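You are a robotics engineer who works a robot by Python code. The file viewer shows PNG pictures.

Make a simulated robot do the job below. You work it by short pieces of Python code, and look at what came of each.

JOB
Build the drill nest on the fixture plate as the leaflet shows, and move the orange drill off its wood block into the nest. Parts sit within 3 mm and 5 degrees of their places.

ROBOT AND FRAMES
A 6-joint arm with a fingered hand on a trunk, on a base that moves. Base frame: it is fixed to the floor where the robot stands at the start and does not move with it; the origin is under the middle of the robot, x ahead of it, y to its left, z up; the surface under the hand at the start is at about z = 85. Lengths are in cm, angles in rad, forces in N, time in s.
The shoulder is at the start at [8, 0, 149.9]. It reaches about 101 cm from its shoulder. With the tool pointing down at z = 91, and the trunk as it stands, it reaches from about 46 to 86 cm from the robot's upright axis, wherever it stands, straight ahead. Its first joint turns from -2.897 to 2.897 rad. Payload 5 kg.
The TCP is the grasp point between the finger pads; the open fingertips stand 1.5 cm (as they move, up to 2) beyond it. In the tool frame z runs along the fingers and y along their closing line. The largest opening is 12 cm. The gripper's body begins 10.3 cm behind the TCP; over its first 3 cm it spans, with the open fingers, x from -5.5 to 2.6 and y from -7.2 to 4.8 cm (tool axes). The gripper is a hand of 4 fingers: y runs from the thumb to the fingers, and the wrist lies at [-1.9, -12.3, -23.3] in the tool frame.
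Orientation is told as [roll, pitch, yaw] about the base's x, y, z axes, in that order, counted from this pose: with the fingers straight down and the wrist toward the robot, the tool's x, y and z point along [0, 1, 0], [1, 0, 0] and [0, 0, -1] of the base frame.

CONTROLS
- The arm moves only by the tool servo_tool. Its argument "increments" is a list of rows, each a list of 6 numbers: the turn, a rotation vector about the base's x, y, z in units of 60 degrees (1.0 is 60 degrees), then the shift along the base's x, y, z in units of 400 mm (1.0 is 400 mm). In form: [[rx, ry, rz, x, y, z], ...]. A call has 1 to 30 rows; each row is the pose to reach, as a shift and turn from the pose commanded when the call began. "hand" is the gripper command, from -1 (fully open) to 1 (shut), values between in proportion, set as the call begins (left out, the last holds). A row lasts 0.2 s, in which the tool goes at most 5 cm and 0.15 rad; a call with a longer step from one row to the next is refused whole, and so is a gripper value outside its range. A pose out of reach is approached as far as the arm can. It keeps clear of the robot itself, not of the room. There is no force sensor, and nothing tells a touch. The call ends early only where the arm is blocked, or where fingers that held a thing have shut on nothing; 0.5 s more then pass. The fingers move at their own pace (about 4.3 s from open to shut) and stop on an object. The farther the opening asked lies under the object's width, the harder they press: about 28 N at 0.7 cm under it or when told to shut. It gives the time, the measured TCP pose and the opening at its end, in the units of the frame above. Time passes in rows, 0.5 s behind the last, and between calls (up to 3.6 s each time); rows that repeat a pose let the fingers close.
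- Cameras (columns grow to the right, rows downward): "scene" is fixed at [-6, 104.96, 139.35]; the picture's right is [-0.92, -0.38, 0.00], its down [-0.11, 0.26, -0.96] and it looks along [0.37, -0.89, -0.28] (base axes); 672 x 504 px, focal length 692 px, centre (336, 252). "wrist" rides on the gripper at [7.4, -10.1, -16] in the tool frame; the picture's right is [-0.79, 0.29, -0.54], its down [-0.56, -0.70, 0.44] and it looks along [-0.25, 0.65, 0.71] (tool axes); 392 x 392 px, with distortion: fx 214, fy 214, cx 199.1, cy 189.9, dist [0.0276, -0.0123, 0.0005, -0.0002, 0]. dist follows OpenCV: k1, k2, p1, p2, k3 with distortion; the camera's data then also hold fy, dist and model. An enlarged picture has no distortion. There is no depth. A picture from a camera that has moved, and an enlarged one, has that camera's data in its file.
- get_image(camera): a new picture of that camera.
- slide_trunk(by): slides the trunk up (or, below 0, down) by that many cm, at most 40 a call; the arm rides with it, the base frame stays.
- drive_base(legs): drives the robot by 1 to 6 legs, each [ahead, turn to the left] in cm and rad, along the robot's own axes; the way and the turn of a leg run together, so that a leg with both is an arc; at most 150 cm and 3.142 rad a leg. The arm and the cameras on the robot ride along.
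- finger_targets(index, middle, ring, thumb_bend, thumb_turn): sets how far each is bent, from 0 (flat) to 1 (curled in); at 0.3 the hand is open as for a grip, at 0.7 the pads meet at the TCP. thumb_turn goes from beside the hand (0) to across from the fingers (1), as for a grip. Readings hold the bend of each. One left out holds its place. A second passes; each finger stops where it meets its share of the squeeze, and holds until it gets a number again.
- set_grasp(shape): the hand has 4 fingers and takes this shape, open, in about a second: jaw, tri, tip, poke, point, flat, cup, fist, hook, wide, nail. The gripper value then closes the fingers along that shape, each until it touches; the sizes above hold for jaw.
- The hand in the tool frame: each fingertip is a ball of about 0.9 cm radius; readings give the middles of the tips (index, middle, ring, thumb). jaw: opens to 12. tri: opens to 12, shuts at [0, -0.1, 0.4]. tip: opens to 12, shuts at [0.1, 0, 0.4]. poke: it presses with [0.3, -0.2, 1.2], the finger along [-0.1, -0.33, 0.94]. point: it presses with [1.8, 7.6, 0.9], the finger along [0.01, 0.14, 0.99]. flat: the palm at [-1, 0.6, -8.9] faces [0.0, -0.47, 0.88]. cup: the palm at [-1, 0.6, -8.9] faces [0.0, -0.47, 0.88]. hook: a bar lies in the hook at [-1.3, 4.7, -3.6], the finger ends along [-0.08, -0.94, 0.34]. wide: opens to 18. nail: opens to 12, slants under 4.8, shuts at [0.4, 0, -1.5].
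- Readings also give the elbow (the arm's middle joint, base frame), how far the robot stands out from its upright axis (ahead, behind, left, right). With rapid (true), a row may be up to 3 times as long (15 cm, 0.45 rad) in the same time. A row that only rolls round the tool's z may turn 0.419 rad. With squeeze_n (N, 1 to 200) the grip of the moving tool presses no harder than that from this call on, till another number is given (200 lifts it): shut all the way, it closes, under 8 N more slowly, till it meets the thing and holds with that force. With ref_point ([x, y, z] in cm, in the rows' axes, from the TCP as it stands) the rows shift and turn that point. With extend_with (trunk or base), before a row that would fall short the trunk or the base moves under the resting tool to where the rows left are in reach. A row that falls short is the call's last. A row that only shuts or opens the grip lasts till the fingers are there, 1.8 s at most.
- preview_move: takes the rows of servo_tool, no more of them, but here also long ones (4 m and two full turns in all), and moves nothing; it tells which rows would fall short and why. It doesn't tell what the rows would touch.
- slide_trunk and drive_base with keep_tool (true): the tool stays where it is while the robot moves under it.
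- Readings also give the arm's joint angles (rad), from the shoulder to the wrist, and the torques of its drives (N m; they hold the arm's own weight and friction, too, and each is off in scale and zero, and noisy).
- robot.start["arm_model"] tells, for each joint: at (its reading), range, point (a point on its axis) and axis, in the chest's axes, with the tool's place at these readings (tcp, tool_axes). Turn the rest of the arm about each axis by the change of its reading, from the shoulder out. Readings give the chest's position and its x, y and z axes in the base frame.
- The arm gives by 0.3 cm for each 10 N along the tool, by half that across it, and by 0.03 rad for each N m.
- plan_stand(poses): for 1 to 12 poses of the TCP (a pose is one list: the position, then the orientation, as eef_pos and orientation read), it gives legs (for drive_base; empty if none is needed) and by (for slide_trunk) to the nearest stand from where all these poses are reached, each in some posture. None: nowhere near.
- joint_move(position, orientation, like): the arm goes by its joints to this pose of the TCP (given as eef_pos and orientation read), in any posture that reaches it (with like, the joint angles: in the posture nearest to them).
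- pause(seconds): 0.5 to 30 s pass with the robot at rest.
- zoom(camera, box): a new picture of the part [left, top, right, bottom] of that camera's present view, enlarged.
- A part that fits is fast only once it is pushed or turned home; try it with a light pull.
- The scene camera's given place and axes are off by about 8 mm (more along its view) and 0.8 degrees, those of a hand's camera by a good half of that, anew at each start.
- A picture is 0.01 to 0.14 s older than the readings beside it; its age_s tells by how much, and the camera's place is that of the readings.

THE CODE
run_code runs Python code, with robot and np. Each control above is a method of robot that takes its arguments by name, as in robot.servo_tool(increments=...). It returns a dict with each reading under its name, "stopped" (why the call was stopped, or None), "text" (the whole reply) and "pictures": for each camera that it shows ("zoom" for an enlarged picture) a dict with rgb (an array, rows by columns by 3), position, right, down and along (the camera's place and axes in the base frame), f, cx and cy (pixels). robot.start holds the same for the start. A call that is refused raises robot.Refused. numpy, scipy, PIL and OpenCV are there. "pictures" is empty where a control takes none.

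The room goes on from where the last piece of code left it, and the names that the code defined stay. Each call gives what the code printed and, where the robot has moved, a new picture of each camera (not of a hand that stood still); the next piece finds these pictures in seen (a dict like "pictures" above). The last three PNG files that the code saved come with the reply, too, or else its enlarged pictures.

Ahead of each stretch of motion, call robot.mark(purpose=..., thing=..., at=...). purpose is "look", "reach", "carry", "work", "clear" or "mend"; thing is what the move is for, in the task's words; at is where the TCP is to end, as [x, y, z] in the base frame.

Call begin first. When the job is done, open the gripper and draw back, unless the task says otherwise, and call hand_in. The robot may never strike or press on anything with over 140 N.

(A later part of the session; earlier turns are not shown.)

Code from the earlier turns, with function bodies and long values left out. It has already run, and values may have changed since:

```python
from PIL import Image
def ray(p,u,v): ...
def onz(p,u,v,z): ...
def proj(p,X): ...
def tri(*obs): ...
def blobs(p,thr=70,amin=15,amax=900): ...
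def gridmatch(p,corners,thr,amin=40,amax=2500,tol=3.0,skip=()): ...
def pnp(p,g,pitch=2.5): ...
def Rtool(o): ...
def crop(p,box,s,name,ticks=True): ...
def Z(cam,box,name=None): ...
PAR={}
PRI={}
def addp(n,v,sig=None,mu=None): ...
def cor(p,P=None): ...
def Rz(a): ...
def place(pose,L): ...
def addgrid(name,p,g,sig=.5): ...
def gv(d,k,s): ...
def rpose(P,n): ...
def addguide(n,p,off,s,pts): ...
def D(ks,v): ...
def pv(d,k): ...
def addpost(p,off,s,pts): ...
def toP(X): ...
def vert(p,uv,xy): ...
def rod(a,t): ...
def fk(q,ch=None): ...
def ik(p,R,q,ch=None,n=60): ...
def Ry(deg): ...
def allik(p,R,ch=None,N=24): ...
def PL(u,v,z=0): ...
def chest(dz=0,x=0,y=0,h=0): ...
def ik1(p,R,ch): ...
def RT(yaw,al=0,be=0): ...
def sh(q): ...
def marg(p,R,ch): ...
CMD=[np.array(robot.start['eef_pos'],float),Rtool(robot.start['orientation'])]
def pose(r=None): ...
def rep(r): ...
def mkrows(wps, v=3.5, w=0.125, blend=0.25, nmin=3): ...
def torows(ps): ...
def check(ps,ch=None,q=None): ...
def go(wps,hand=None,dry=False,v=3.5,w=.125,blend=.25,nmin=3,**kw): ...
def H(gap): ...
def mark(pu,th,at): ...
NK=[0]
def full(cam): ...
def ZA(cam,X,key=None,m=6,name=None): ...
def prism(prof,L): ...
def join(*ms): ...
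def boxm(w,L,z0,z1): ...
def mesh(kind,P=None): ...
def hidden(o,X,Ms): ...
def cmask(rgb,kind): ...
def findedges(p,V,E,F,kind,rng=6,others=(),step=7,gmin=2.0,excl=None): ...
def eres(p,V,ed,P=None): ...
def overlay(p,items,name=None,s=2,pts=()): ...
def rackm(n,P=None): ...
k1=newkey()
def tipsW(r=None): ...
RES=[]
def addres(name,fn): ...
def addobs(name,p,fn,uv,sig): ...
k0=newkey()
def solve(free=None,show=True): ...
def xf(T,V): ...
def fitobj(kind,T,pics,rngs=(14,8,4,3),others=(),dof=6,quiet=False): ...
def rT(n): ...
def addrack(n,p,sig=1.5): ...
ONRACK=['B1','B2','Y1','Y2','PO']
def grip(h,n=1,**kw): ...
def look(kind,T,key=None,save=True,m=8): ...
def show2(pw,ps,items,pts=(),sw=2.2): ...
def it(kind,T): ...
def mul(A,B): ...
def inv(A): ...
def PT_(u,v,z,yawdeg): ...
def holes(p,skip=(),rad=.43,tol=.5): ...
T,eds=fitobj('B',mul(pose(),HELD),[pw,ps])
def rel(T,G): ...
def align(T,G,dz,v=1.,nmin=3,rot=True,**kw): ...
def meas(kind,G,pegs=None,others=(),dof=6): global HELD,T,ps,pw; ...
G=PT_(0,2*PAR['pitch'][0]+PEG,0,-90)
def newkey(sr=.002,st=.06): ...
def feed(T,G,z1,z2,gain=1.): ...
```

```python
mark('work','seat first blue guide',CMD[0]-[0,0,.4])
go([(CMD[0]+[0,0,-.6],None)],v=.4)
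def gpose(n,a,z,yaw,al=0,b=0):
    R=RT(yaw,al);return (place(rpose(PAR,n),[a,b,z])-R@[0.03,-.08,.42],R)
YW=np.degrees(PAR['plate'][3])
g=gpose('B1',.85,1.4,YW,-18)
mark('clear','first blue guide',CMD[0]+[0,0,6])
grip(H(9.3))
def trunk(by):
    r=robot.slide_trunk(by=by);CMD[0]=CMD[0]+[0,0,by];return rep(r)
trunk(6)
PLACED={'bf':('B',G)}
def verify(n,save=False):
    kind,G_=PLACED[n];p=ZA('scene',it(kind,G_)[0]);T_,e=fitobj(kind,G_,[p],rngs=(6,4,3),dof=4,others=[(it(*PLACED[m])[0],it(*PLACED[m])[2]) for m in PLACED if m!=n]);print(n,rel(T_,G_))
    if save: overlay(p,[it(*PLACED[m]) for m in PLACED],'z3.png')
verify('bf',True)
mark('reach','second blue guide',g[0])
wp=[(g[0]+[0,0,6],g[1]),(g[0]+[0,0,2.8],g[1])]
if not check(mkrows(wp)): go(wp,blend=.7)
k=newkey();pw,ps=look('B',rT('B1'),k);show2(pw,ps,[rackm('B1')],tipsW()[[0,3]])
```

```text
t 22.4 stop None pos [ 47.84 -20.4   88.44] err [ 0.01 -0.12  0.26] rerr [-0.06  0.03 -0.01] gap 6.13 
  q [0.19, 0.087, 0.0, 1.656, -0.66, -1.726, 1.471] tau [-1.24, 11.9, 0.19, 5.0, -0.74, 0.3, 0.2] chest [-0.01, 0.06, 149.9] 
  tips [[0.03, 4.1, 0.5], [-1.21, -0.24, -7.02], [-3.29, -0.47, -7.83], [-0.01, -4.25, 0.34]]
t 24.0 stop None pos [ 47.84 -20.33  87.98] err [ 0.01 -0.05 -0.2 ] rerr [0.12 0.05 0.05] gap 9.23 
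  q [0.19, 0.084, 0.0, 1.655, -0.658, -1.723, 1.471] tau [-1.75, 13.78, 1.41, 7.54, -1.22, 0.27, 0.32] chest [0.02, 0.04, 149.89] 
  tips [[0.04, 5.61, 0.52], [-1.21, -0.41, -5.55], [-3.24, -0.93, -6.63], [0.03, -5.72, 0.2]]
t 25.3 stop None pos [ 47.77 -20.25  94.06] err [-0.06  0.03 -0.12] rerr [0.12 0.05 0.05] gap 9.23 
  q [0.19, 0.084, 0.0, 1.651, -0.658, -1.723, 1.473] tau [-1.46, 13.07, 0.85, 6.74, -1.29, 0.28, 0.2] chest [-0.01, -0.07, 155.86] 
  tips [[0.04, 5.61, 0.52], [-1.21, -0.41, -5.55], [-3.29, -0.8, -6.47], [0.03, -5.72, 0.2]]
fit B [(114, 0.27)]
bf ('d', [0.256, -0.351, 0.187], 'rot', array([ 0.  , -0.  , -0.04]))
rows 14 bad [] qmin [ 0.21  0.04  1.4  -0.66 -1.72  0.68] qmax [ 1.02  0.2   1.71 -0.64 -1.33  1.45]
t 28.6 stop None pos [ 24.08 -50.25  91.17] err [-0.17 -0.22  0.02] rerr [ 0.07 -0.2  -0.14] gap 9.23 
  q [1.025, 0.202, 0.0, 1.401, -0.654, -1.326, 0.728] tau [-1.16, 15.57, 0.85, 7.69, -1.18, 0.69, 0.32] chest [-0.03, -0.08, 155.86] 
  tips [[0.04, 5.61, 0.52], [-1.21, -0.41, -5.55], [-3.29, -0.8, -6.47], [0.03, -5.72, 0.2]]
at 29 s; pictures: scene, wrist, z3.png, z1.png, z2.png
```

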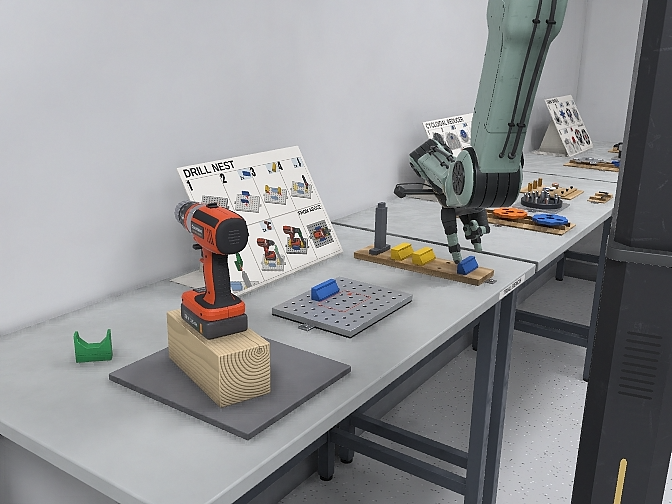

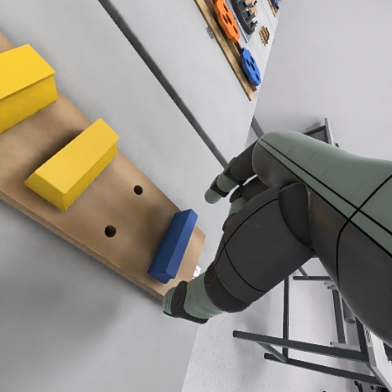

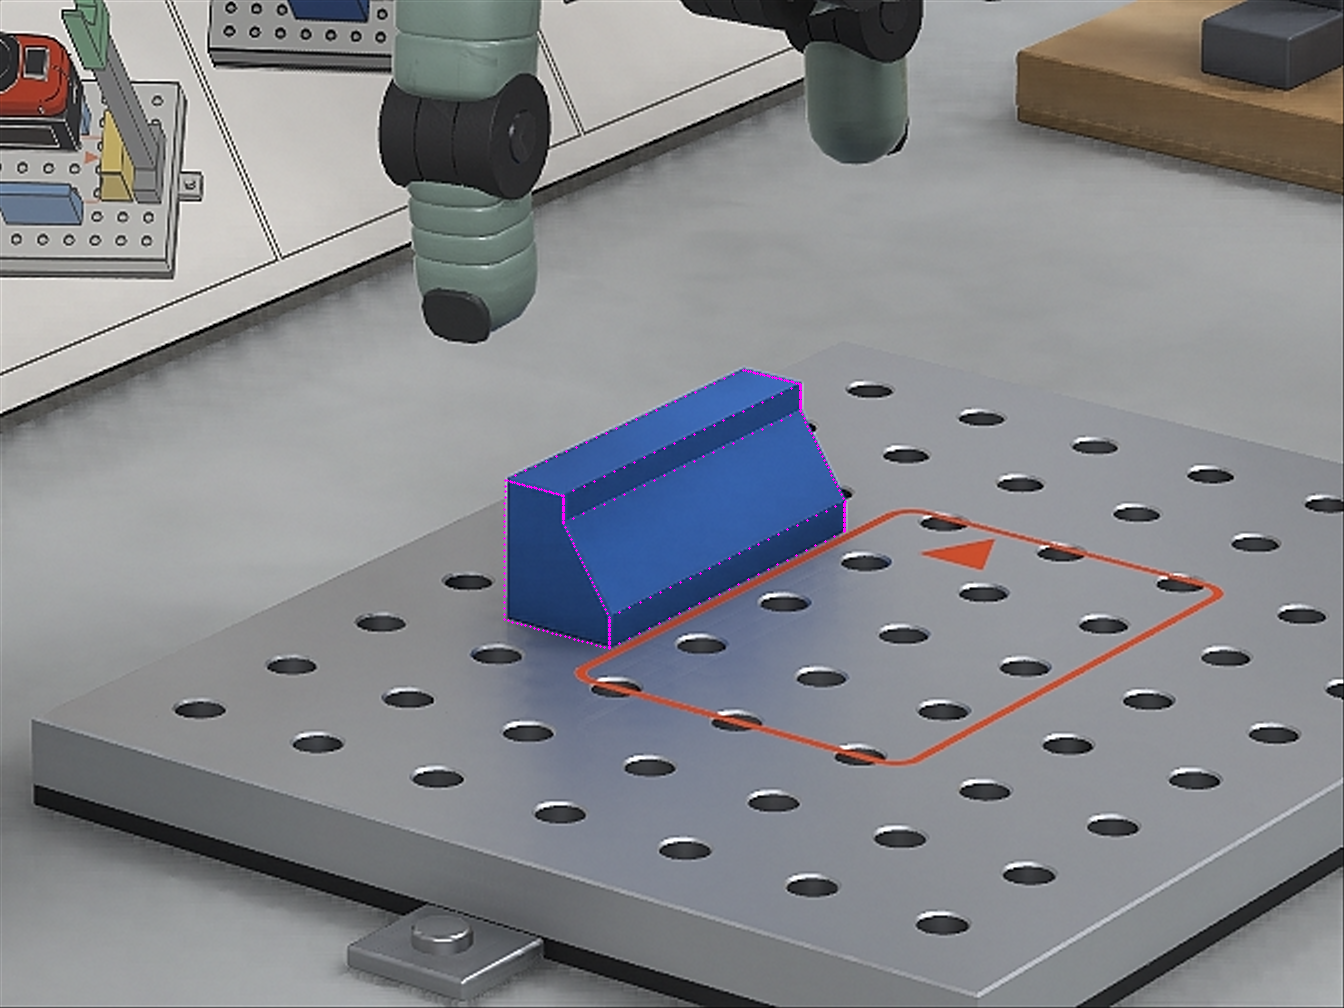

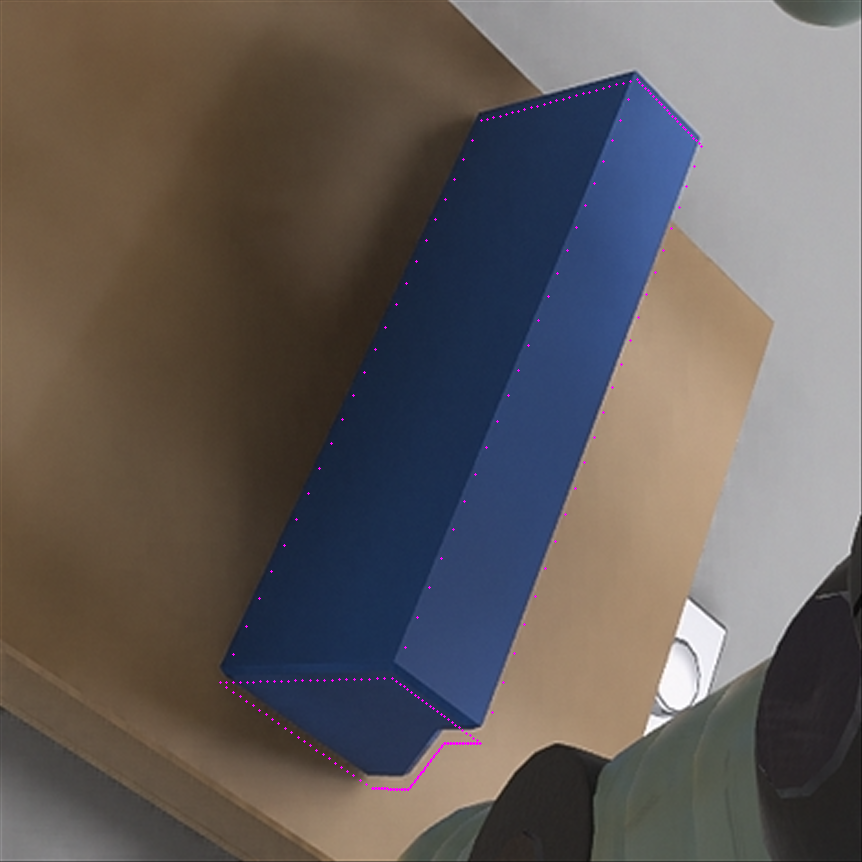

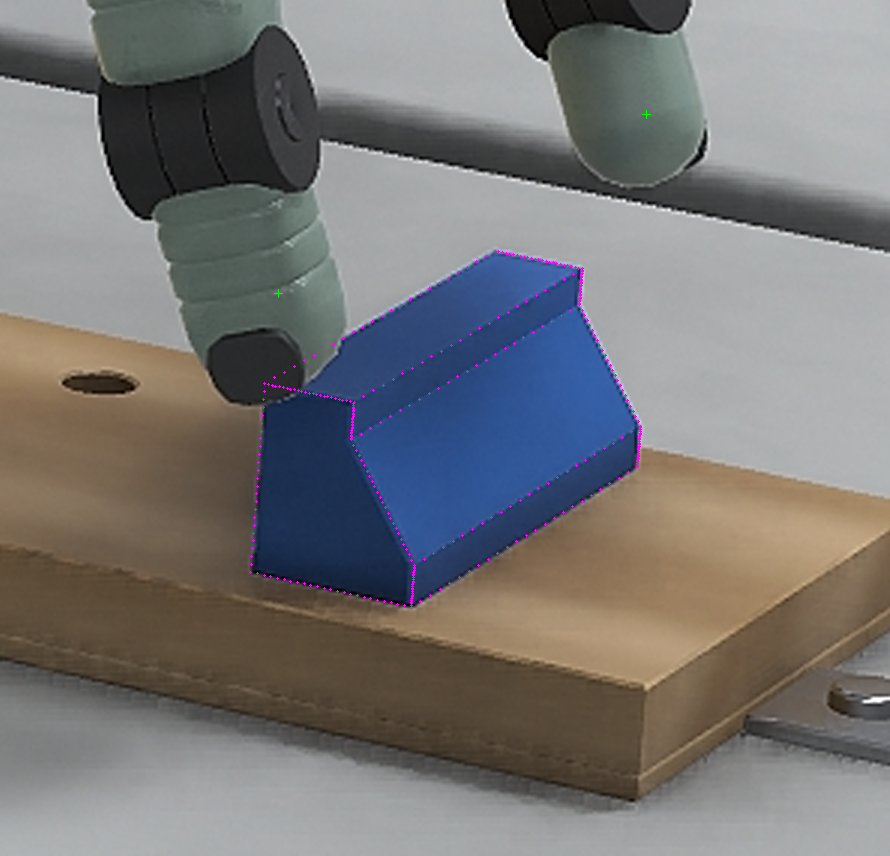

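```python
PEG=.91
go([g],v=1.5)
r=grip(1,squeeze_n=24)
HELD=mul(inv(pose()),rT('B1'));ONRACK.remove('B1')
G=PT_(0,-2*PAR['pitch'][0]-PEG,0,90)
tg=mul((G[0]+[0,0,1.6],G[1]),inv(HELD));print(tg[0])
mark('carry','second blue guide',tg[0]-[0,0,1.6])
assert 5.9<r['finger_gap']<6.8
r=go([(CMD[0]+[0,0,2.0],None)],v=.9)
d=tg[0]-CMD[0];Rc=CMD[1]
wp=[(CMD[0]+d*.1+[0,0,1.6],Rz(np.radians(12))@Rc),(CMD[0]+d*.55+[-1.5,0,1.8],Rz(np.radians(100))@Rc),(tg[0]-d*.06+[0,0,1.5],Rz(np.radians(-5))@tg[1]),tg]
go(wp,blend=.8,dry=True)
```

```text
t 29.9 stop None pos [ 24.2  -50.12  88.37] err [-0.05 -0.09  0.02] rerr [ 0.11 -0.33 -0.03] gap 9.23 
  q [1.023, 0.208, 0.0, 1.311, -0.668, -1.258, 0.784] tau [-1.63, 15.93, 0.89, 6.26, -1.16, 0.65, 0.12] chest [-0.02, -0.09, 155.86] 
  tips [[0.04, 5.61, 0.52], [-1.21, -0.41, -5.55], [-3.29, -0.8, -6.47], [0.03, -5.72, 0.2]]
t 31.6 stop None pos [ 24.21 -50.15  88.35] err [-0.04 -0.12  0.  ] rerr [ 0.11 -0.33 -0.03] gap 6.43 
  q [1.023, 0.208, 0.0, 1.309, -0.668, -1.258, 0.784] tau [-2.18, 15.91, 0.55, 7.38, -1.24, 0.59, 0.27] chest [-0.02, -0.08, 155.86] 
  tips [[-0.01, 4.24, 0.54], [-1.16, -0.47, -6.18], [-3.27, -0.82, -7.01], [-0.03, -4.27, 0.3]]
[ 38.09 -17.82  89.91]
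t 33.0 stop None pos [ 24.25 -50.09  90.19] err [-0.   -0.06 -0.16] rerr [ 0.11 -0.33 -0.03] gap 6.37 
  q [1.023, 0.201, 0.0, 1.375, -0.658, -1.306, 0.747] tau [-0.27, 17.28, 0.12, 7.09, -1.17, 0.57, 0.06] chest [-0.02, -0.08, 155.86] 
  tips [[0.14, 4.18, 0.54], [-1.18, -0.28, -6.84], [-3.34, -0.58, -7.68], [-0.05, -4.37, 0.4]]
rows 28 bad [] qmin [ 0.91 -0.24  1.41 -0.65 -1.81 -2.27] qmax [ 1.2   0.18  1.9   0.71 -0.96  0.71]
every row is in reach
fingertips at the last pose, as now bent (base frame): [[39.0, -13.8, 89.3], [37.1, -17.9, 96.8], [38.7, -18.6, 98.2], [37.2, -22.1, 89.5]]
at 33 s; pictures: scene, wrist
```

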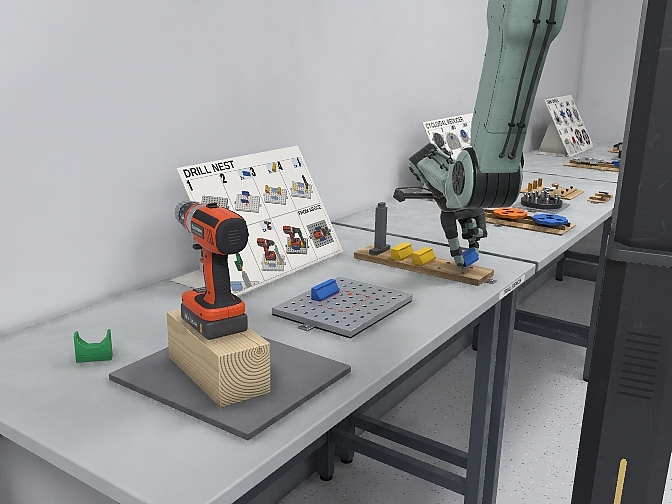

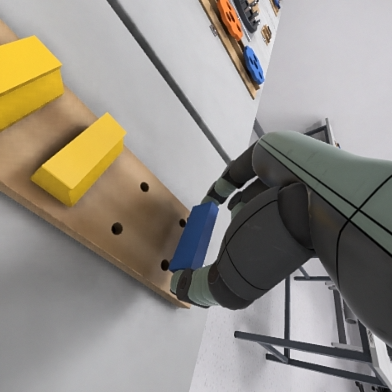

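```python
go(wp,blend=.8)
meas('B',G)
```

```text
t 39.1 stop None pos [ 37.93 -17.85  89.9 ] err [-0.16 -0.03 -0.01] rerr [-0.15 -0.14  0.18] gap 6.3 
  q [0.909, -0.04, 0.0, 1.658, 0.686, -1.805, -2.274] tau [-0.91, 10.62, 0.24, 6.07, 1.29, -0.42, 0.22] chest [-0.02, -0.06, 155.86] 
  tips [[0.02, 4.22, 0.5], [-1.18, -0.28, -6.84], [-3.27, -0.54, -7.84], [-0.05, -4.2, 0.37]]
fit B [(62, 0.67), (57, 1.23)]
('d', [0.134, 0.091, 1.497], 'rot', array([-0.25,  0.  ,  2.04]))
pegs [[0.223, 0.121, 0.507], [0.045, 0.117, 0.486]]
at 39 s; pictures: scene, wrist, z1.png, z2.png
```

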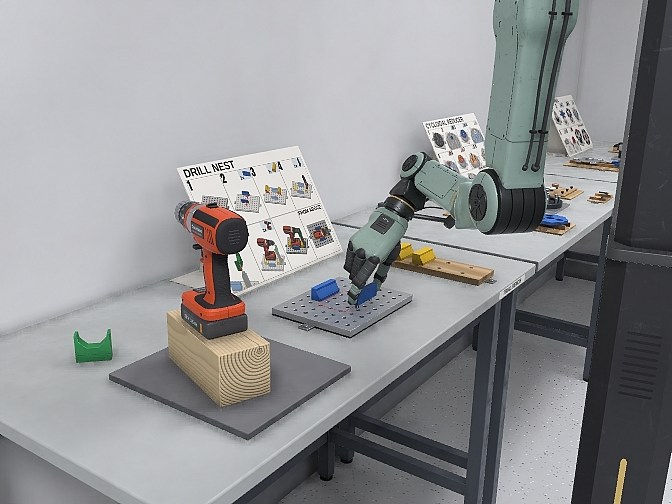

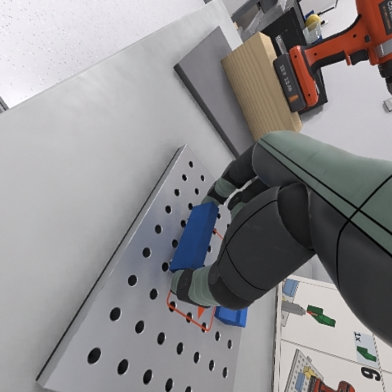

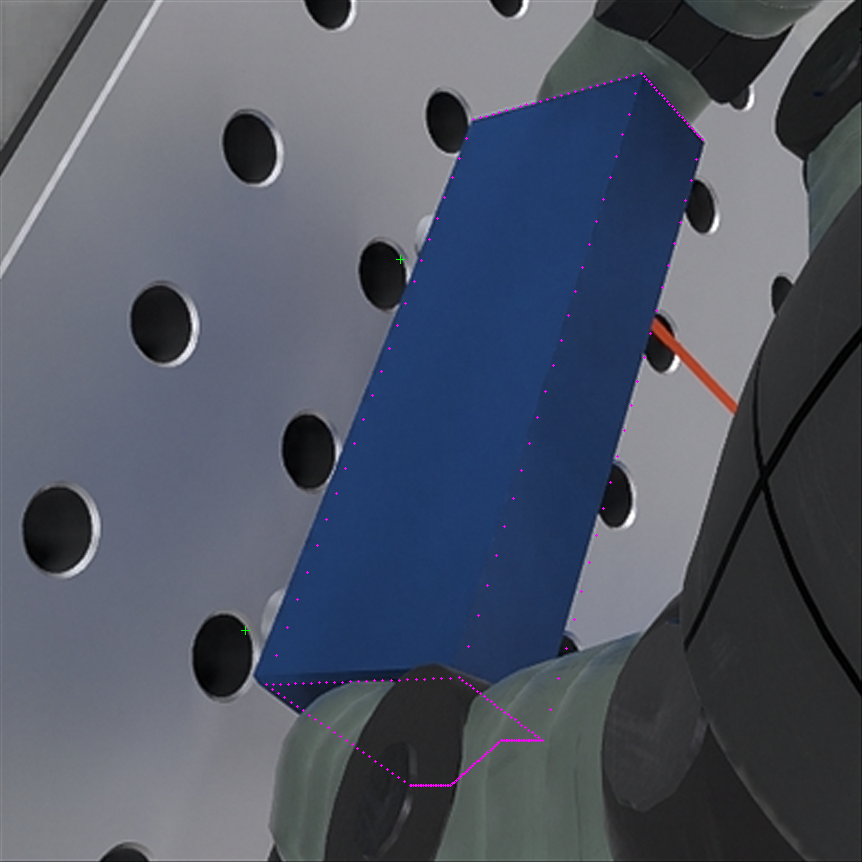

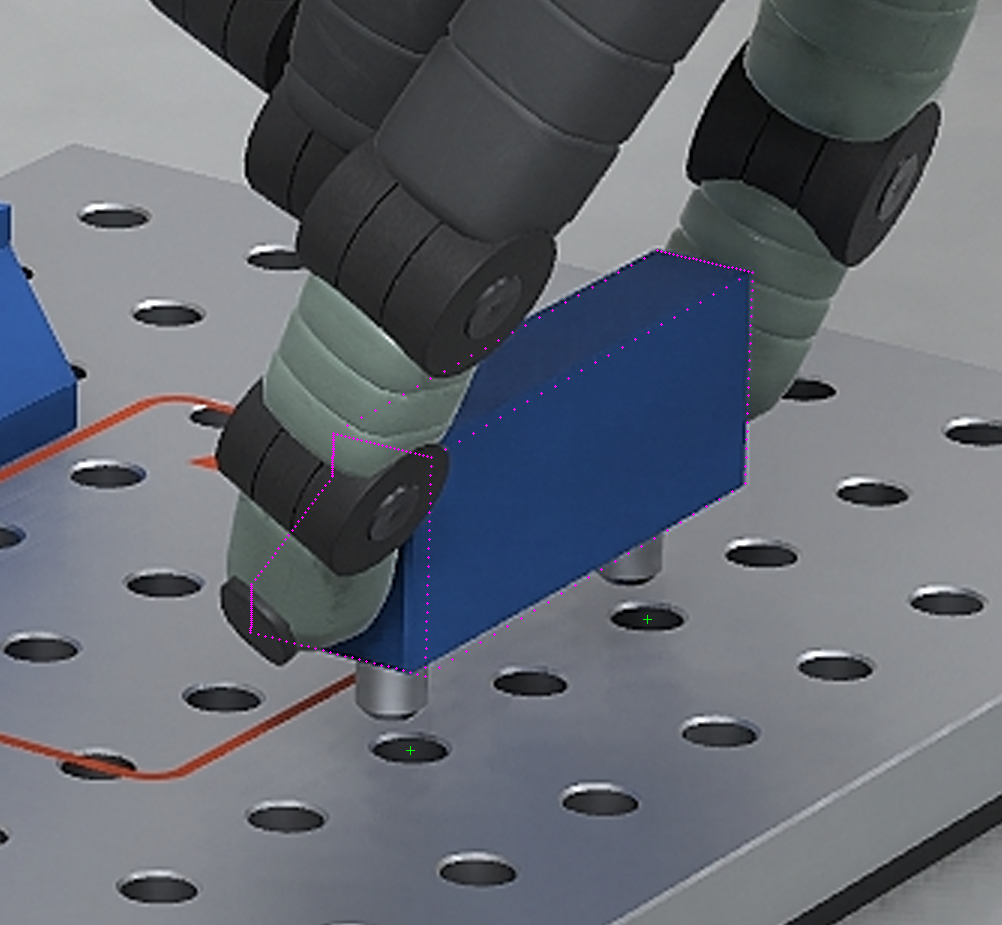

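```python
import time
for n in list(PRI):
    if n[0]=='k': PRI[n]=(np.zeros(6),np.array([.002]*3+[.1]*3))
def newkey(sr=.002,st=.1):
    NK[0]+=1;k='k%d'%NK[0];addp(k,np.zeros(6),[sr]*3+[st]*3);return k
def local(k,pics,tol=.65,keep=False):
    for tl in (tol,.15):
        n0=len(RES)
        for p in pics:
            g=holes(p,tol=tl)
            if g: addgrid('g',p,g,.6)
        if len(RES)==n0: print('NO HOLES');return
        old=RES[:n0];del RES[:n0];solve([k],show=False)
        if not(keep and tl==.15): del RES[:]
        RES[:0]=old
def meas(kind,G,dof=6,keep=False,T0=None):
    global T,HELD,pw,ps,kk
    T=T0 or mul(pose(),HELD);kk=k=newkey();pw,ps=look(kind,T,k)
    V=it(kind,T)[0];c=V.mean(0);cu=toP(c)
    p2=ZA('wrist',[PL(np.clip(cu[0]+a,-11,11),np.clip(cu[1]+b,-8.5,8.5)) for a in(-7,7) for b in(-7,7)],k)
    local(k,[pw,p2],keep=keep)
    if T0 is None: T=(T[0]+PAR[k][3:],T[1])
    oth=[(it(*PLACED[m])[0],it(*PLACED[m])[2]) for m in PLACED]
    T,eds=fitobj(kind,T,[pw,ps],rngs=(16,12,8,4,3),others=oth,dof=dof);HELD=mul(inv(pose()),(T[0]-PAR[k][3:],T[1]))
    print(rel(T,G),'key',PAR[k][3:])
    a=0 if kind=='P' else PEG
    pg=np.array([[a,-2.5,-1],[a,2.5,-1]]);print('pegs',(xf(mul(inv(G),T),pg)-pg-[0,0,1]).round(3).tolist())
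    show2(pw,ps,[it(kind,T)],xf(G,pg*[1,1,0]))
meas('B',G,keep=True)
dA=[]
for box in ([262,0,392,130],[215,15,345,145],[265,45,335,115]):
    p=Z('wrist',box);p['tcp'],p['R']=pose();p['key']=kk;dA.append(p)
Image.fromarray(np.hstack([crop(p,[0,0,392,392],1.6,None) for p in dA])).save('z3.png')
```

```text
holes 4 mean [0.364, -0.157, 0.789, 0.809] sd [0.003, 0.001, 0.01, 0.008]
holes 17 mean [0.358, -0.174, 0.758, 0.811] sd [0.009, 0.008, 0.026, 0.02]
holes 4 mean [0.003, 0.01, 0.795, 0.812] sd [0.002, 0.004, 0.003, 0.005]
holes 15 mean [-0.001, -0.008, 0.764, 0.811] sd [0.006, 0.008, 0.025, 0.018]
fit B [(70, 0.37), (58, 0.49)]
('d', [0.101, 0.37, 1.618], 'rot', array([-0.58,  0.77,  0.04])) key [0.22 0.31 0.02]
pegs [[0.089, 0.361, 0.631], [0.086, 0.361, 0.58]]
at 39 s; pictures: z1.png, z2.png, z3.png
```

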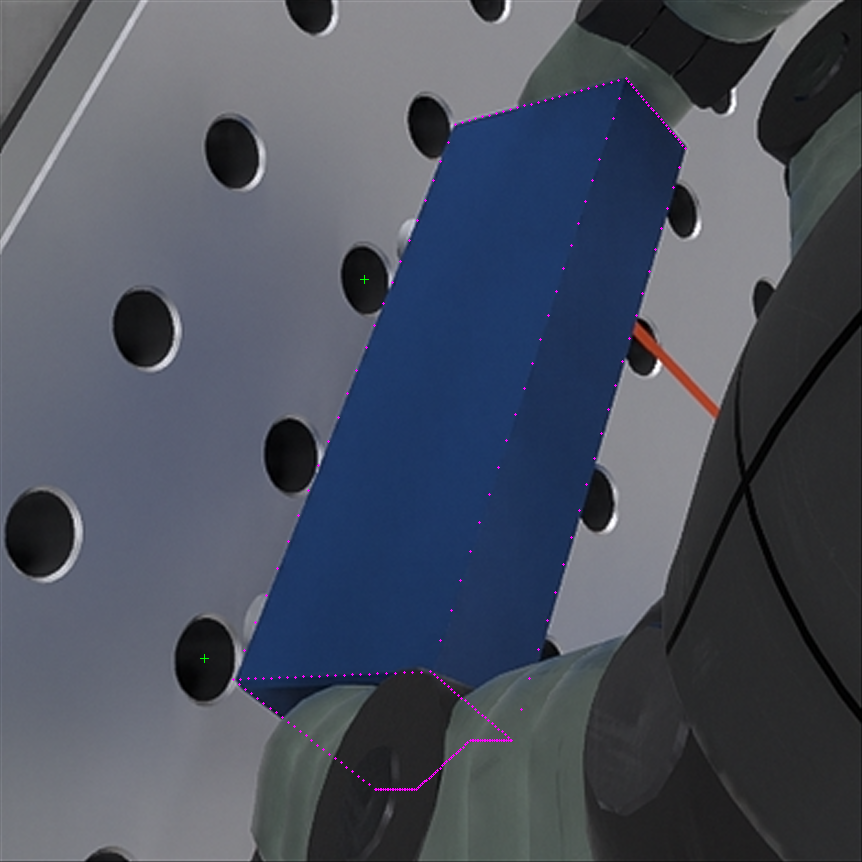

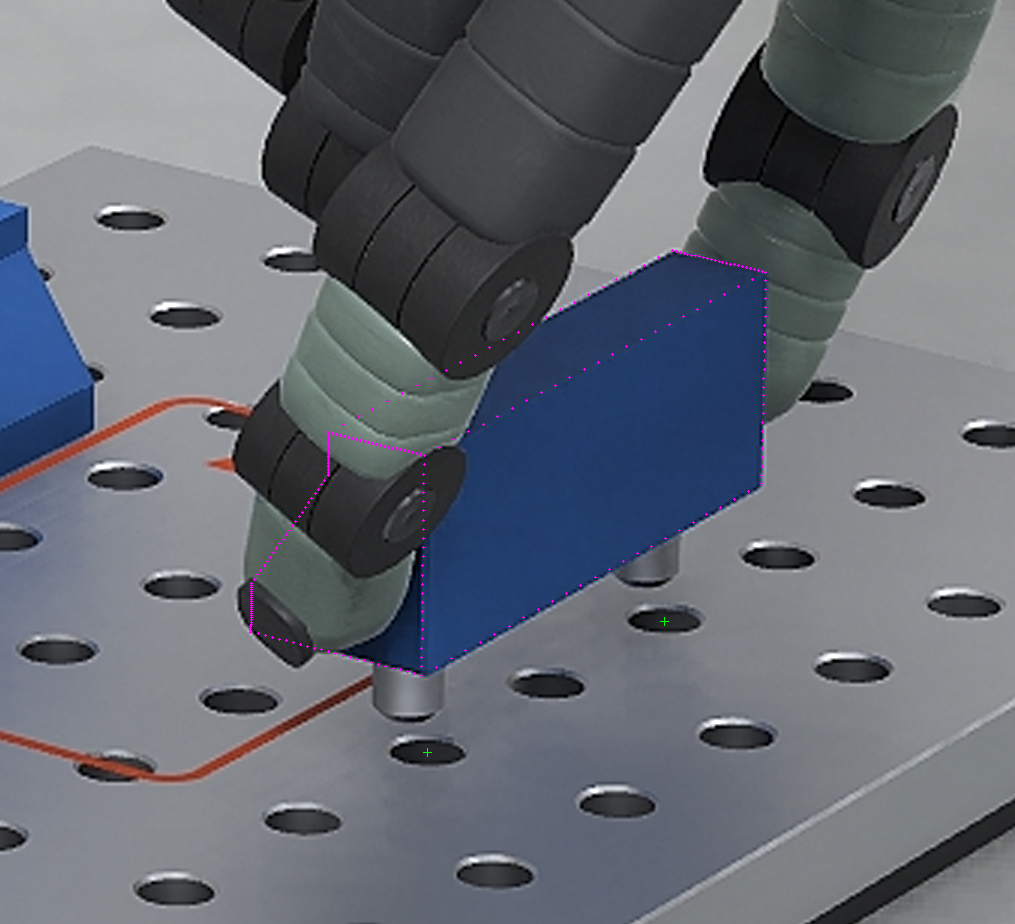

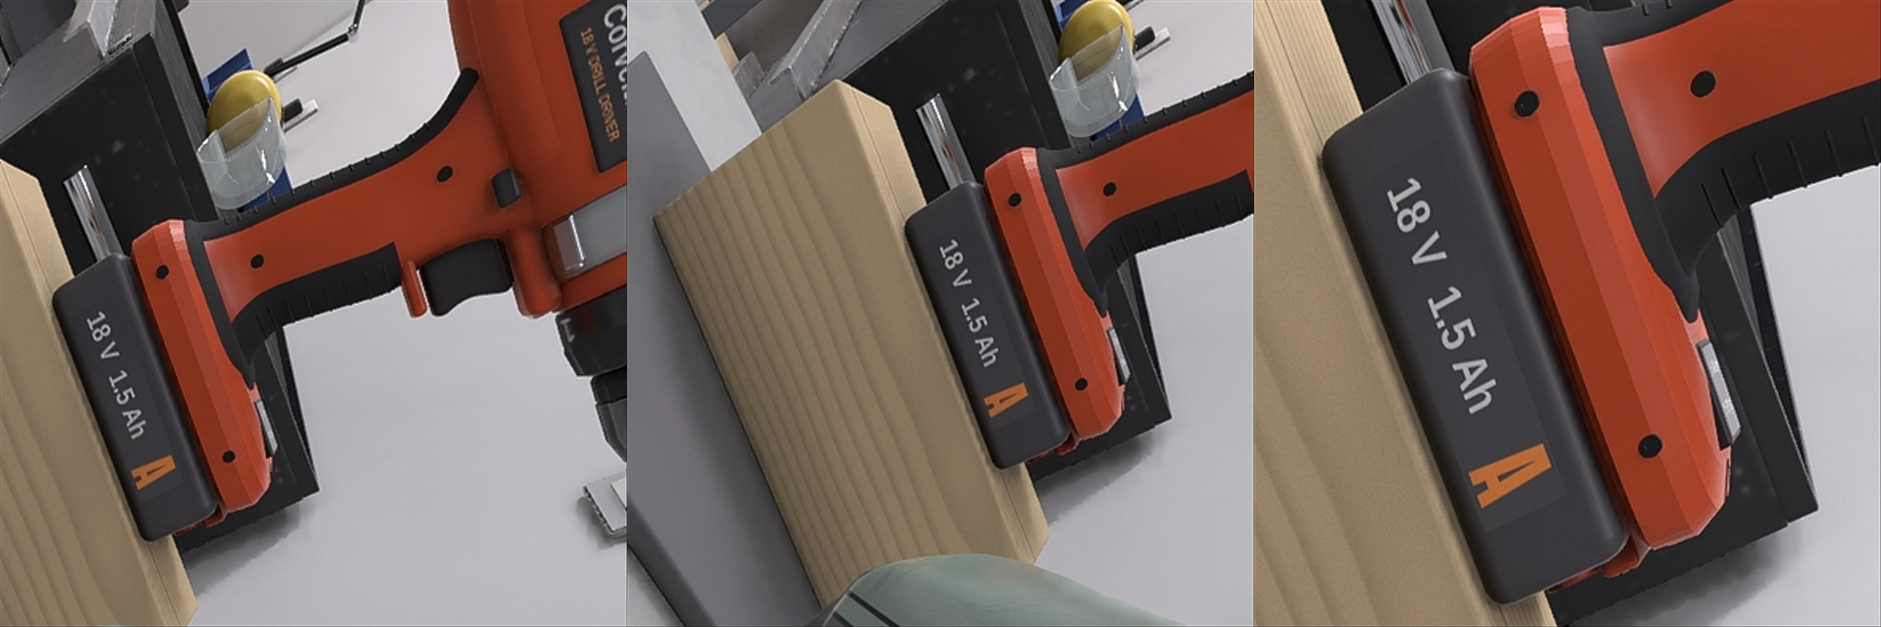

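```python
WA=full('wrist');WA['key']=kk
l5=Z('wrist',[270,272,390,392],'z3.png')
align(T,G,1.17)
meas('B',G)
```

```text
t 39.9 stop None pos [ 37.81 -18.06  89.42] err [-0.07  0.11 -0.05] rerr [-0.05  0.04  0.16] gap 6.3 
  q [0.93, -0.038, 0.0, 1.637, 0.696, -1.801, -2.304] tau [-0.58, 10.01, 0.99, 6.88, 1.29, -0.25, 0.21] chest [-0.01, -0.09, 155.86] 
  tips [[0.02, 4.22, 0.5], [-1.18, -0.28, -6.84], [-3.27, -0.54, -7.84], [0.11, -4.16, 0.3]]
holes 5 mean [0.347, -0.227, 0.775, 0.81] sd [0.007, 0.004, 0.018, 0.013]
holes 16 mean [0.34, -0.244, 0.748, 0.807] sd [0.018, 0.007, 0.032, 0.013]
holes 3 mean [0.005, 0.007, 0.793, 0.806] sd [0.002, 0.0, 0.005, 0.007]
holes 14 mean [0.0, -0.006, 0.753, 0.812] sd [0.006, 0.006, 0.034, 0.014]
fit B [(75, 0.16), (58, 0.51)]
('d', [-0.084, 0.039, 1.192], 'rot', array([-0.04,  0.29, -0.34])) key [0.26 0.26 0.05]
pegs [[-0.104, 0.033, 0.189], [-0.075, 0.033, 0.186]]
at 40 s; pictures: scene, wrist, z3.png, z1.png, z2.png
```

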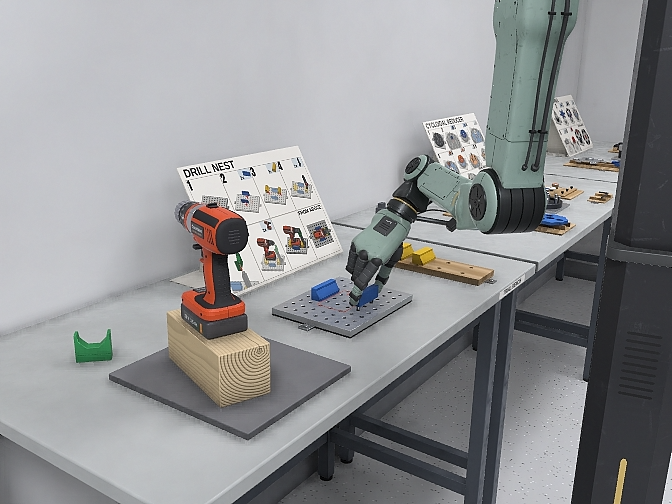

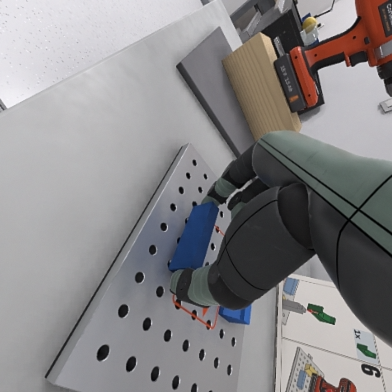

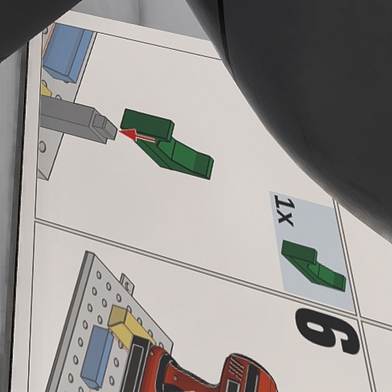

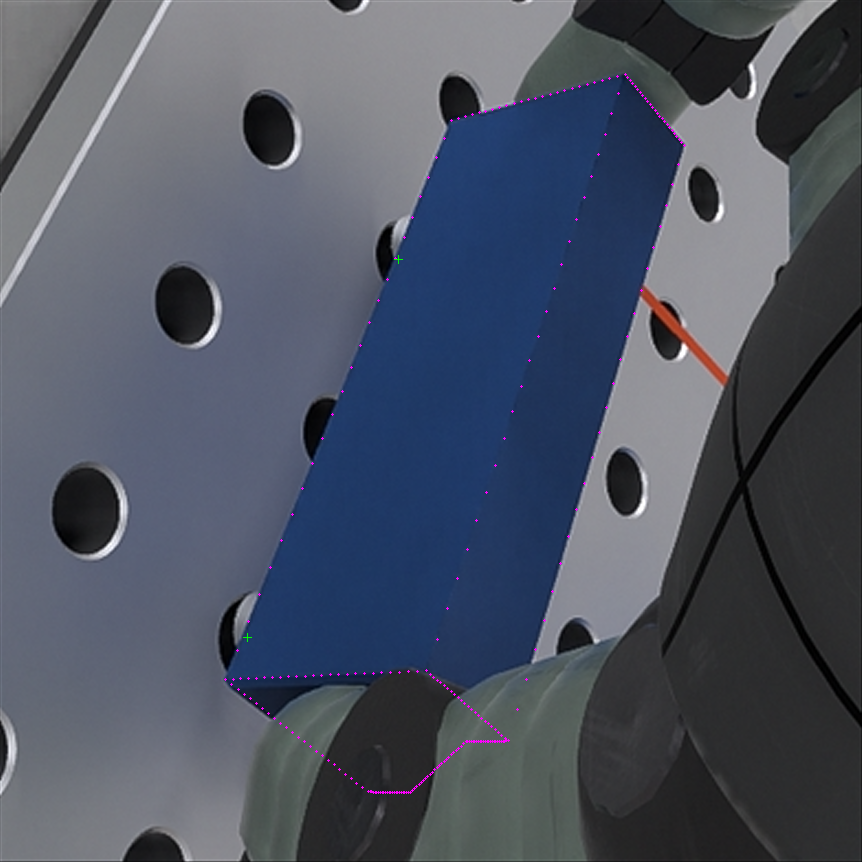

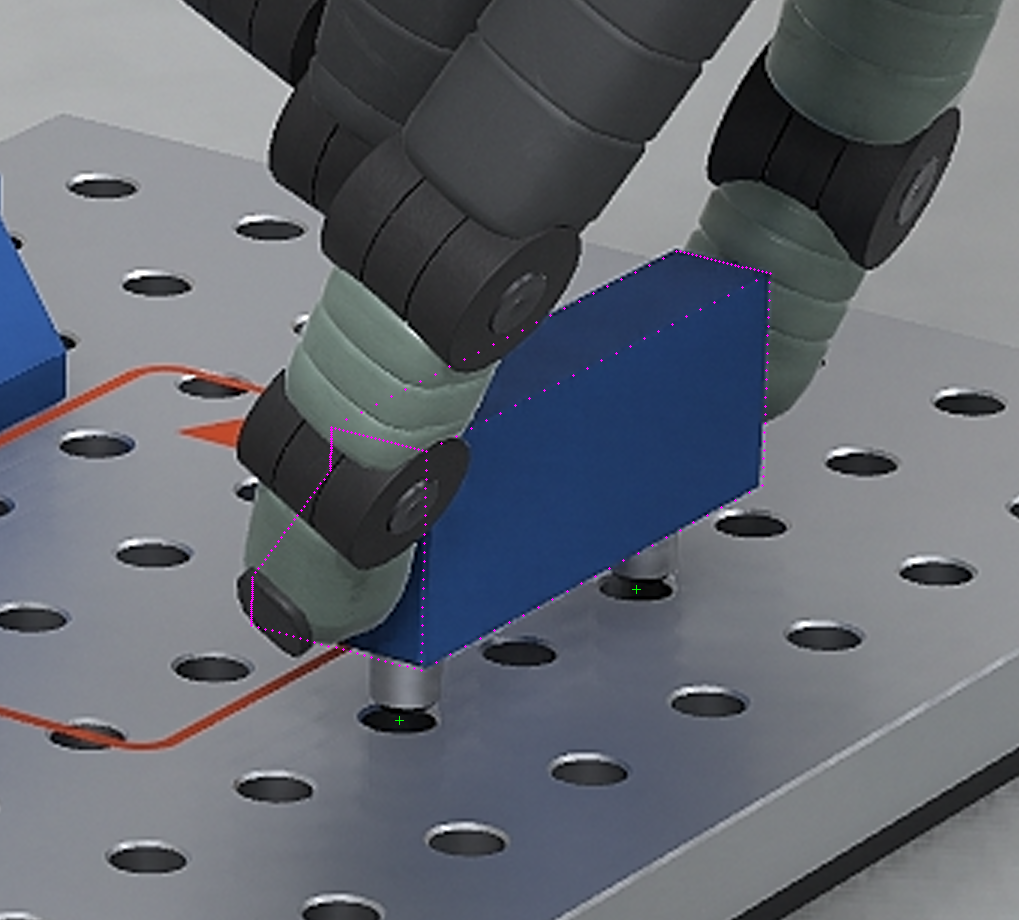

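```python
feed(T,G,1.08,.8,1.2)
meas('B',G)
def zrel(): return xf(mul(inv(G),T),[[PEG,-2.5,0],[PEG,2.5,0]])[:,2]
print(zrel())
if zrel().max()<.95:
    mark('work','press second blue guide home',CMD[0]-[0,0,.8])
    go([(CMD[0]+[0,0,-1.3],None)],v=.45)
    meas('B',G)
```

```text
t 41.2 stop None pos [ 37.96 -18.21  89.01] err [-0.    0.02 -0.07] rerr [-0.14  0.36 -0.3 ] gap 6.3 
  q [0.929, -0.035, 0.0, 1.621, 0.693, -1.792, -2.309] tau [-0.65, 10.71, 0.21, 6.25, 1.13, -0.01, 0.21] chest [-0.01, -0.07, 155.86] 
  tips [[0.02, 4.22, 0.5], [-1.18, -0.28, -6.84], [-3.27, -0.54, -7.84], [0.11, -4.16, 0.3]]
holes 4 mean [0.331, -0.302, 0.776, 0.809] sd [0.014, 0.003, 0.021, 0.009]
holes 16 mean [0.326, -0.317, 0.748, 0.813] sd [0.015, 0.01, 0.031, 0.014]
holes 5 mean [0.002, 0.007, 0.775, 0.812] sd [0.004, 0.002, 0.022, 0.011]
holes 16 mean [0.001, -0.009, 0.749, 0.814] sd [0.006, 0.01, 0.031, 0.013]
fit B [(72, 0.21), (57, 0.39)]
('d', [0.011, -0.024, 0.821], 'rot', array([-0.05,  0.31, -0.56])) key [0.35 0.24 0.02]
pegs [[-0.019, -0.034, -0.182], [0.03, -0.034, -0.186]]
[0.82 0.81]
t 42.3 stop None pos [ 37.81 -18.21  88.26] err [-0.15  0.02  0.48] rerr [-0.26  0.09 -0.24] gap 6.28 
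  q [0.929, -0.033, 0.0, 1.593, 0.689, -1.77, -2.328] tau [0.25, 8.62, -0.02, 2.96, -0.18, 0.31, 0.06] chest [-0.07, 0.1, 155.79] 
  tips [[0.02, 4.22, 0.5], [-1.18, -0.28, -6.84], [-3.27, -0.54, -7.84], [0.0, -4.19, 0.33]]
holes 4 mean [0.149, -0.199, 0.793, 0.837] sd [0.029, 0.003, 0.012, 0.018]
holes 12 mean [0.149, -0.198, 0.754, 0.823] sd [0.055, 0.027, 0.029, 0.011]
holes 3 mean [-0.003, 0.006, 0.784, 0.84] sd [0.004, 0.002, 0.005, 0.011]
holes 11 mean [-0.0, -0.011, 0.749, 0.819] sd [0.006, 0.007, 0.032, 0.011]
fit B [(72, 0.26), (55, 0.48)]
('d', [0.052, -0.015, 0.044], 'rot', array([-0.29,  0.36, -0.35])) key [ 0.32  0.16 -0.11]
pegs [[0.031, -0.026, -0.949], [0.061, -0.026, -0.974]]
at 42 s; pictures: scene, wrist, z1.png, z2.png
```

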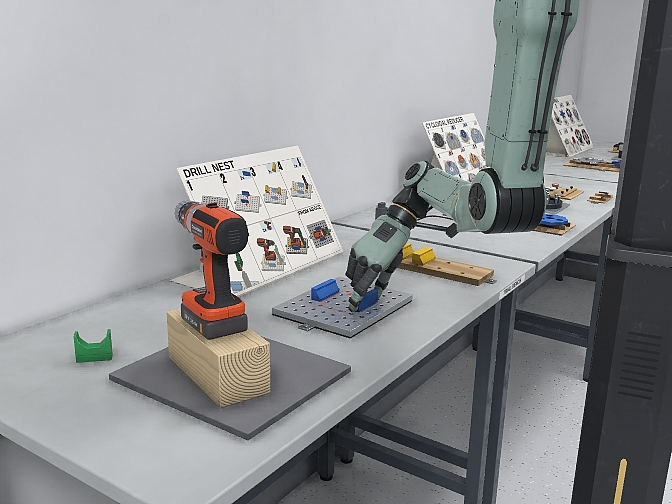

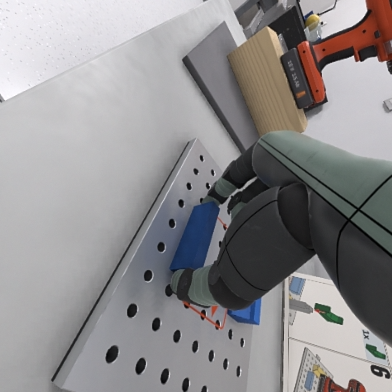

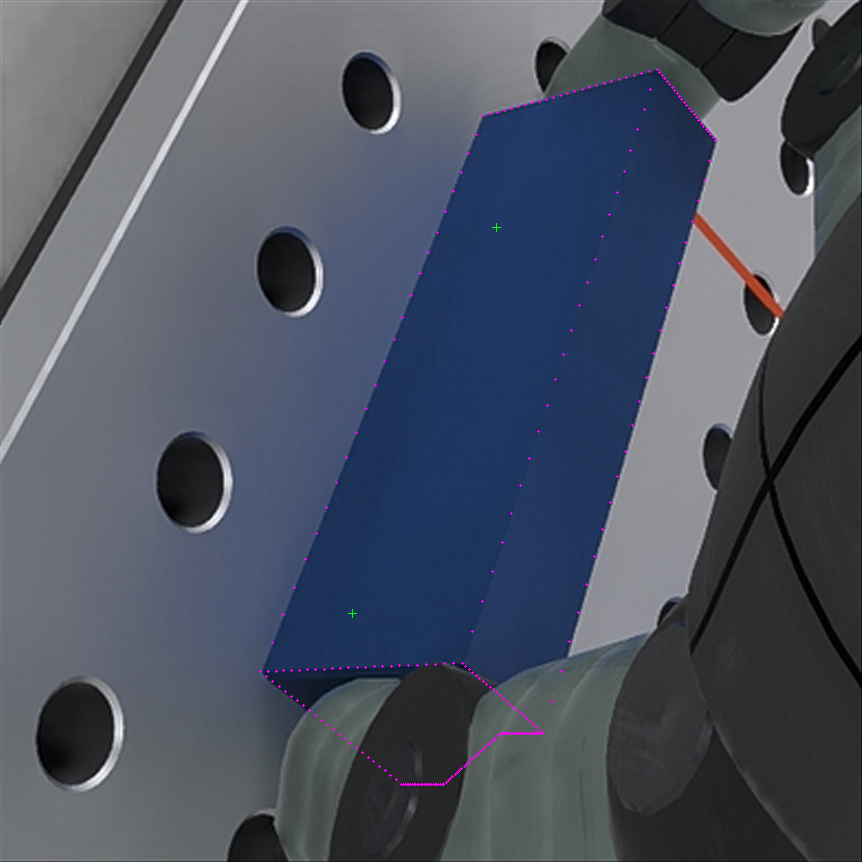

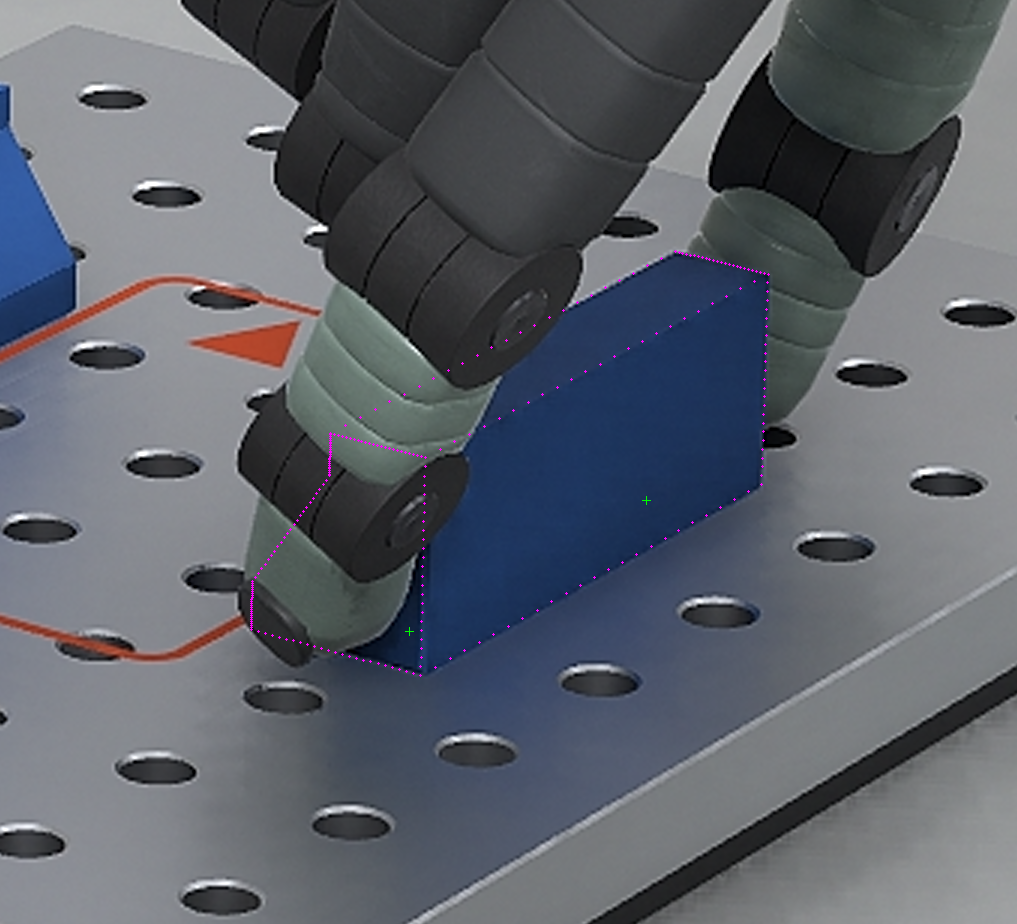

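```python
PLACED['bn']=('B',G)
t0=time.time()
old=PAR['plate'].copy()
KEEP=[k0,k1,'k3',dA[0]['key']]
solve([n for n in PAR if n[0]!='k']+KEEP);print(time.time()-t0)
pi_=PAR['pitch'][0]
PLACED={'bf':('B',PT_(0,2*pi_+PEG,.04,-90)),'bn':('B',PT_(0,-2*pi_-PEG,.04,90))}
YW=np.degrees(PAR['plate'][3])
g=gpose('Y1',1.02,2.2,YW+90)
mark('clear','second blue guide',CMD[0]+[0,0,5])
grip(H(8.8))
go([(CMD[0]+[0,0,4.2],None)],v=2.5)
mark('reach','first yellow guide',g[0])
wp=[(g[0]+[0,0,5.5],g[1]),(g[0]+[0,0,2.2],g[1])]
if not check(mkrows(wp)): go(wp,blend=.7,hand=H(3.8))
k=newkey();pw,ps=look('Y',rT('Y1'),k);show2(pw,ps,[rackm('Y1')],tipsW()[[0,3]])
```

```text
scene [-0.0175, 0.005, -0.0175, -0.1461, 0.5488, -0.3531] +- [0.0, 0.002, 0.001, 0.241, 0.089, 0.248]
wrist [-0.0016, -0.0011, 0.0018, 0.0837, -0.2986, -0.1518] +- [0.001, 0.001, 0.001, 0.063, 0.056, 0.069]
plate [42.973, -19.236, 86.493, -1.782] +- [0.043, 0.046, 0.07, 0.002]
pitch [2.502] +- [0.004]
dB [7.1481, 2.5732, 1.2509, 2.2532, 0.5066, 0.5682] +- 
dY [6.7289, 2.5824, 2.0432, 3.0503, 0.4927, 0.5586] +- 
rackz [86.531] +- [0.069]
rackyaw [2.931] +- [0.002]
B1 [24.994, -50.218] +- [0.048, 0.061]
B2 [30.876, -51.479] +- [0.046, 0.057]
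Y1 [36.746, -52.716] +- [0.046, 0.055]
Y2 [42.609, -53.999] +- [0.049, 0.055]
PO [47.6, -55.065] +- [0.052, 0.056]
dP [2.146, 6.979, 1.158, 1.951, 2.548, 11.586, 1.212, 1.792, 12.71] +- 
k2 [0.0, 0.0008, -0.0008, -0.1335, -0.0092, 0.0342] +- 
k1 [0.0007, 0.0003, 0.001, 0.0969, 0.0132, -0.1108] +- 
k3 [-0.0006, 0.0005, -0.0003, -0.0202, -0.0134, 0.016] +- 
k13 [0.0006, 0.0002, 0.0004, -0.0001, 0.0514, -0.0102] +- 
[('gs', 0.22), ('gw', 0.43), ('B1', 0.62), ('B1', 0.82), ('B2', 0.52), ('B2', 0.7), ('Y1', 0.7), ('Y1', 0.84), ('Y2', 0.59), ('Y2', 0.67), ('PO', 0.86), ('PO', 1.05), ('thumb', 0.32), ('B2e', 0.52), ('Y1e', 0.49), ('Y2e', 0.83), ('tips1', 0.99), ('g', 0.15), ('g', 0.32), ('g', 0.14), ('POe', 0.61), ('g', 0.74), ('g', 0.27), ('g', 0.3), ('g', 0.32), ('g', 0.27), ('g', 0.29), ('g', 0.28), ('g', 0.28), ('g', 0.41), ('g', 0.21), ('g', 0.42), ('g', 0.3), ('g', 0.37), ('g', 0.23), ('g', 0.45), ('g', 0.31)]
1.3475096225738525
t 44.2 stop None pos [ 37.85 -18.22  87.9 ] err [-0.11  0.01  0.12] rerr [-0.21  0.32 -0.18] gap 8.74 
  q [0.927, -0.033, 0.0, 1.588, 0.689, -1.766, -2.33] tau [0.3, 9.54, 0.2, 5.89, -0.17, 0.71, 0.21] chest [0.14, 0.16, 155.78] 
  tips [[-0.02, 4.85, 0.63], [-1.15, -0.33, -5.6], [-3.25, -0.77, -6.57], [-0.01, -4.83, 0.38]]
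t 45.5 stop None pos [ 37.92 -18.27  91.88] err [-0.04 -0.04 -0.1 ] rerr [ 0.03  0.32 -0.3 ] gap 8.84 
  q [0.929, -0.04, 0.0, 1.712, 0.707, -1.857, -2.253] tau [-0.45, 10.22, 0.16, 6.0, 1.2, -0.19, 0.24] chest [-0.03, -0.0, 155.95] 
  tips [[-0.04, 5.34, 0.53], [-1.15, -0.33, -5.6], [-3.25, -0.77, -6.57], [-0.02, -5.4, 0.3]]
rows 16 bad [] qmin [ 0.95 -0.03  1.08  0.58 -1.85 -2.24] qmax [ 1.28  0.43  1.7   0.74 -1.23 -1.15]
t 49.1 stop None pos [ 35.94 -52.64  91.38] err [ 0.12 -0.09  0.03] rerr [ 0.28 -0.06 -0.18] gap 3.54 
  q [1.283, 0.431, 0.0, 1.084, 0.595, -1.232, -1.189] tau [-1.88, 22.12, 0.72, 7.29, 0.97, 0.6, 0.05] chest [-0.03, 0.02, 155.95] 
  tips [[0.0, 2.8, 0.47], [-1.05, -0.46, -5.5], [-3.25, -0.77, -6.57], [0.02, -2.93, 0.48]]
at 49 s; pictures: scene, wrist, z1.png, z2.png
```

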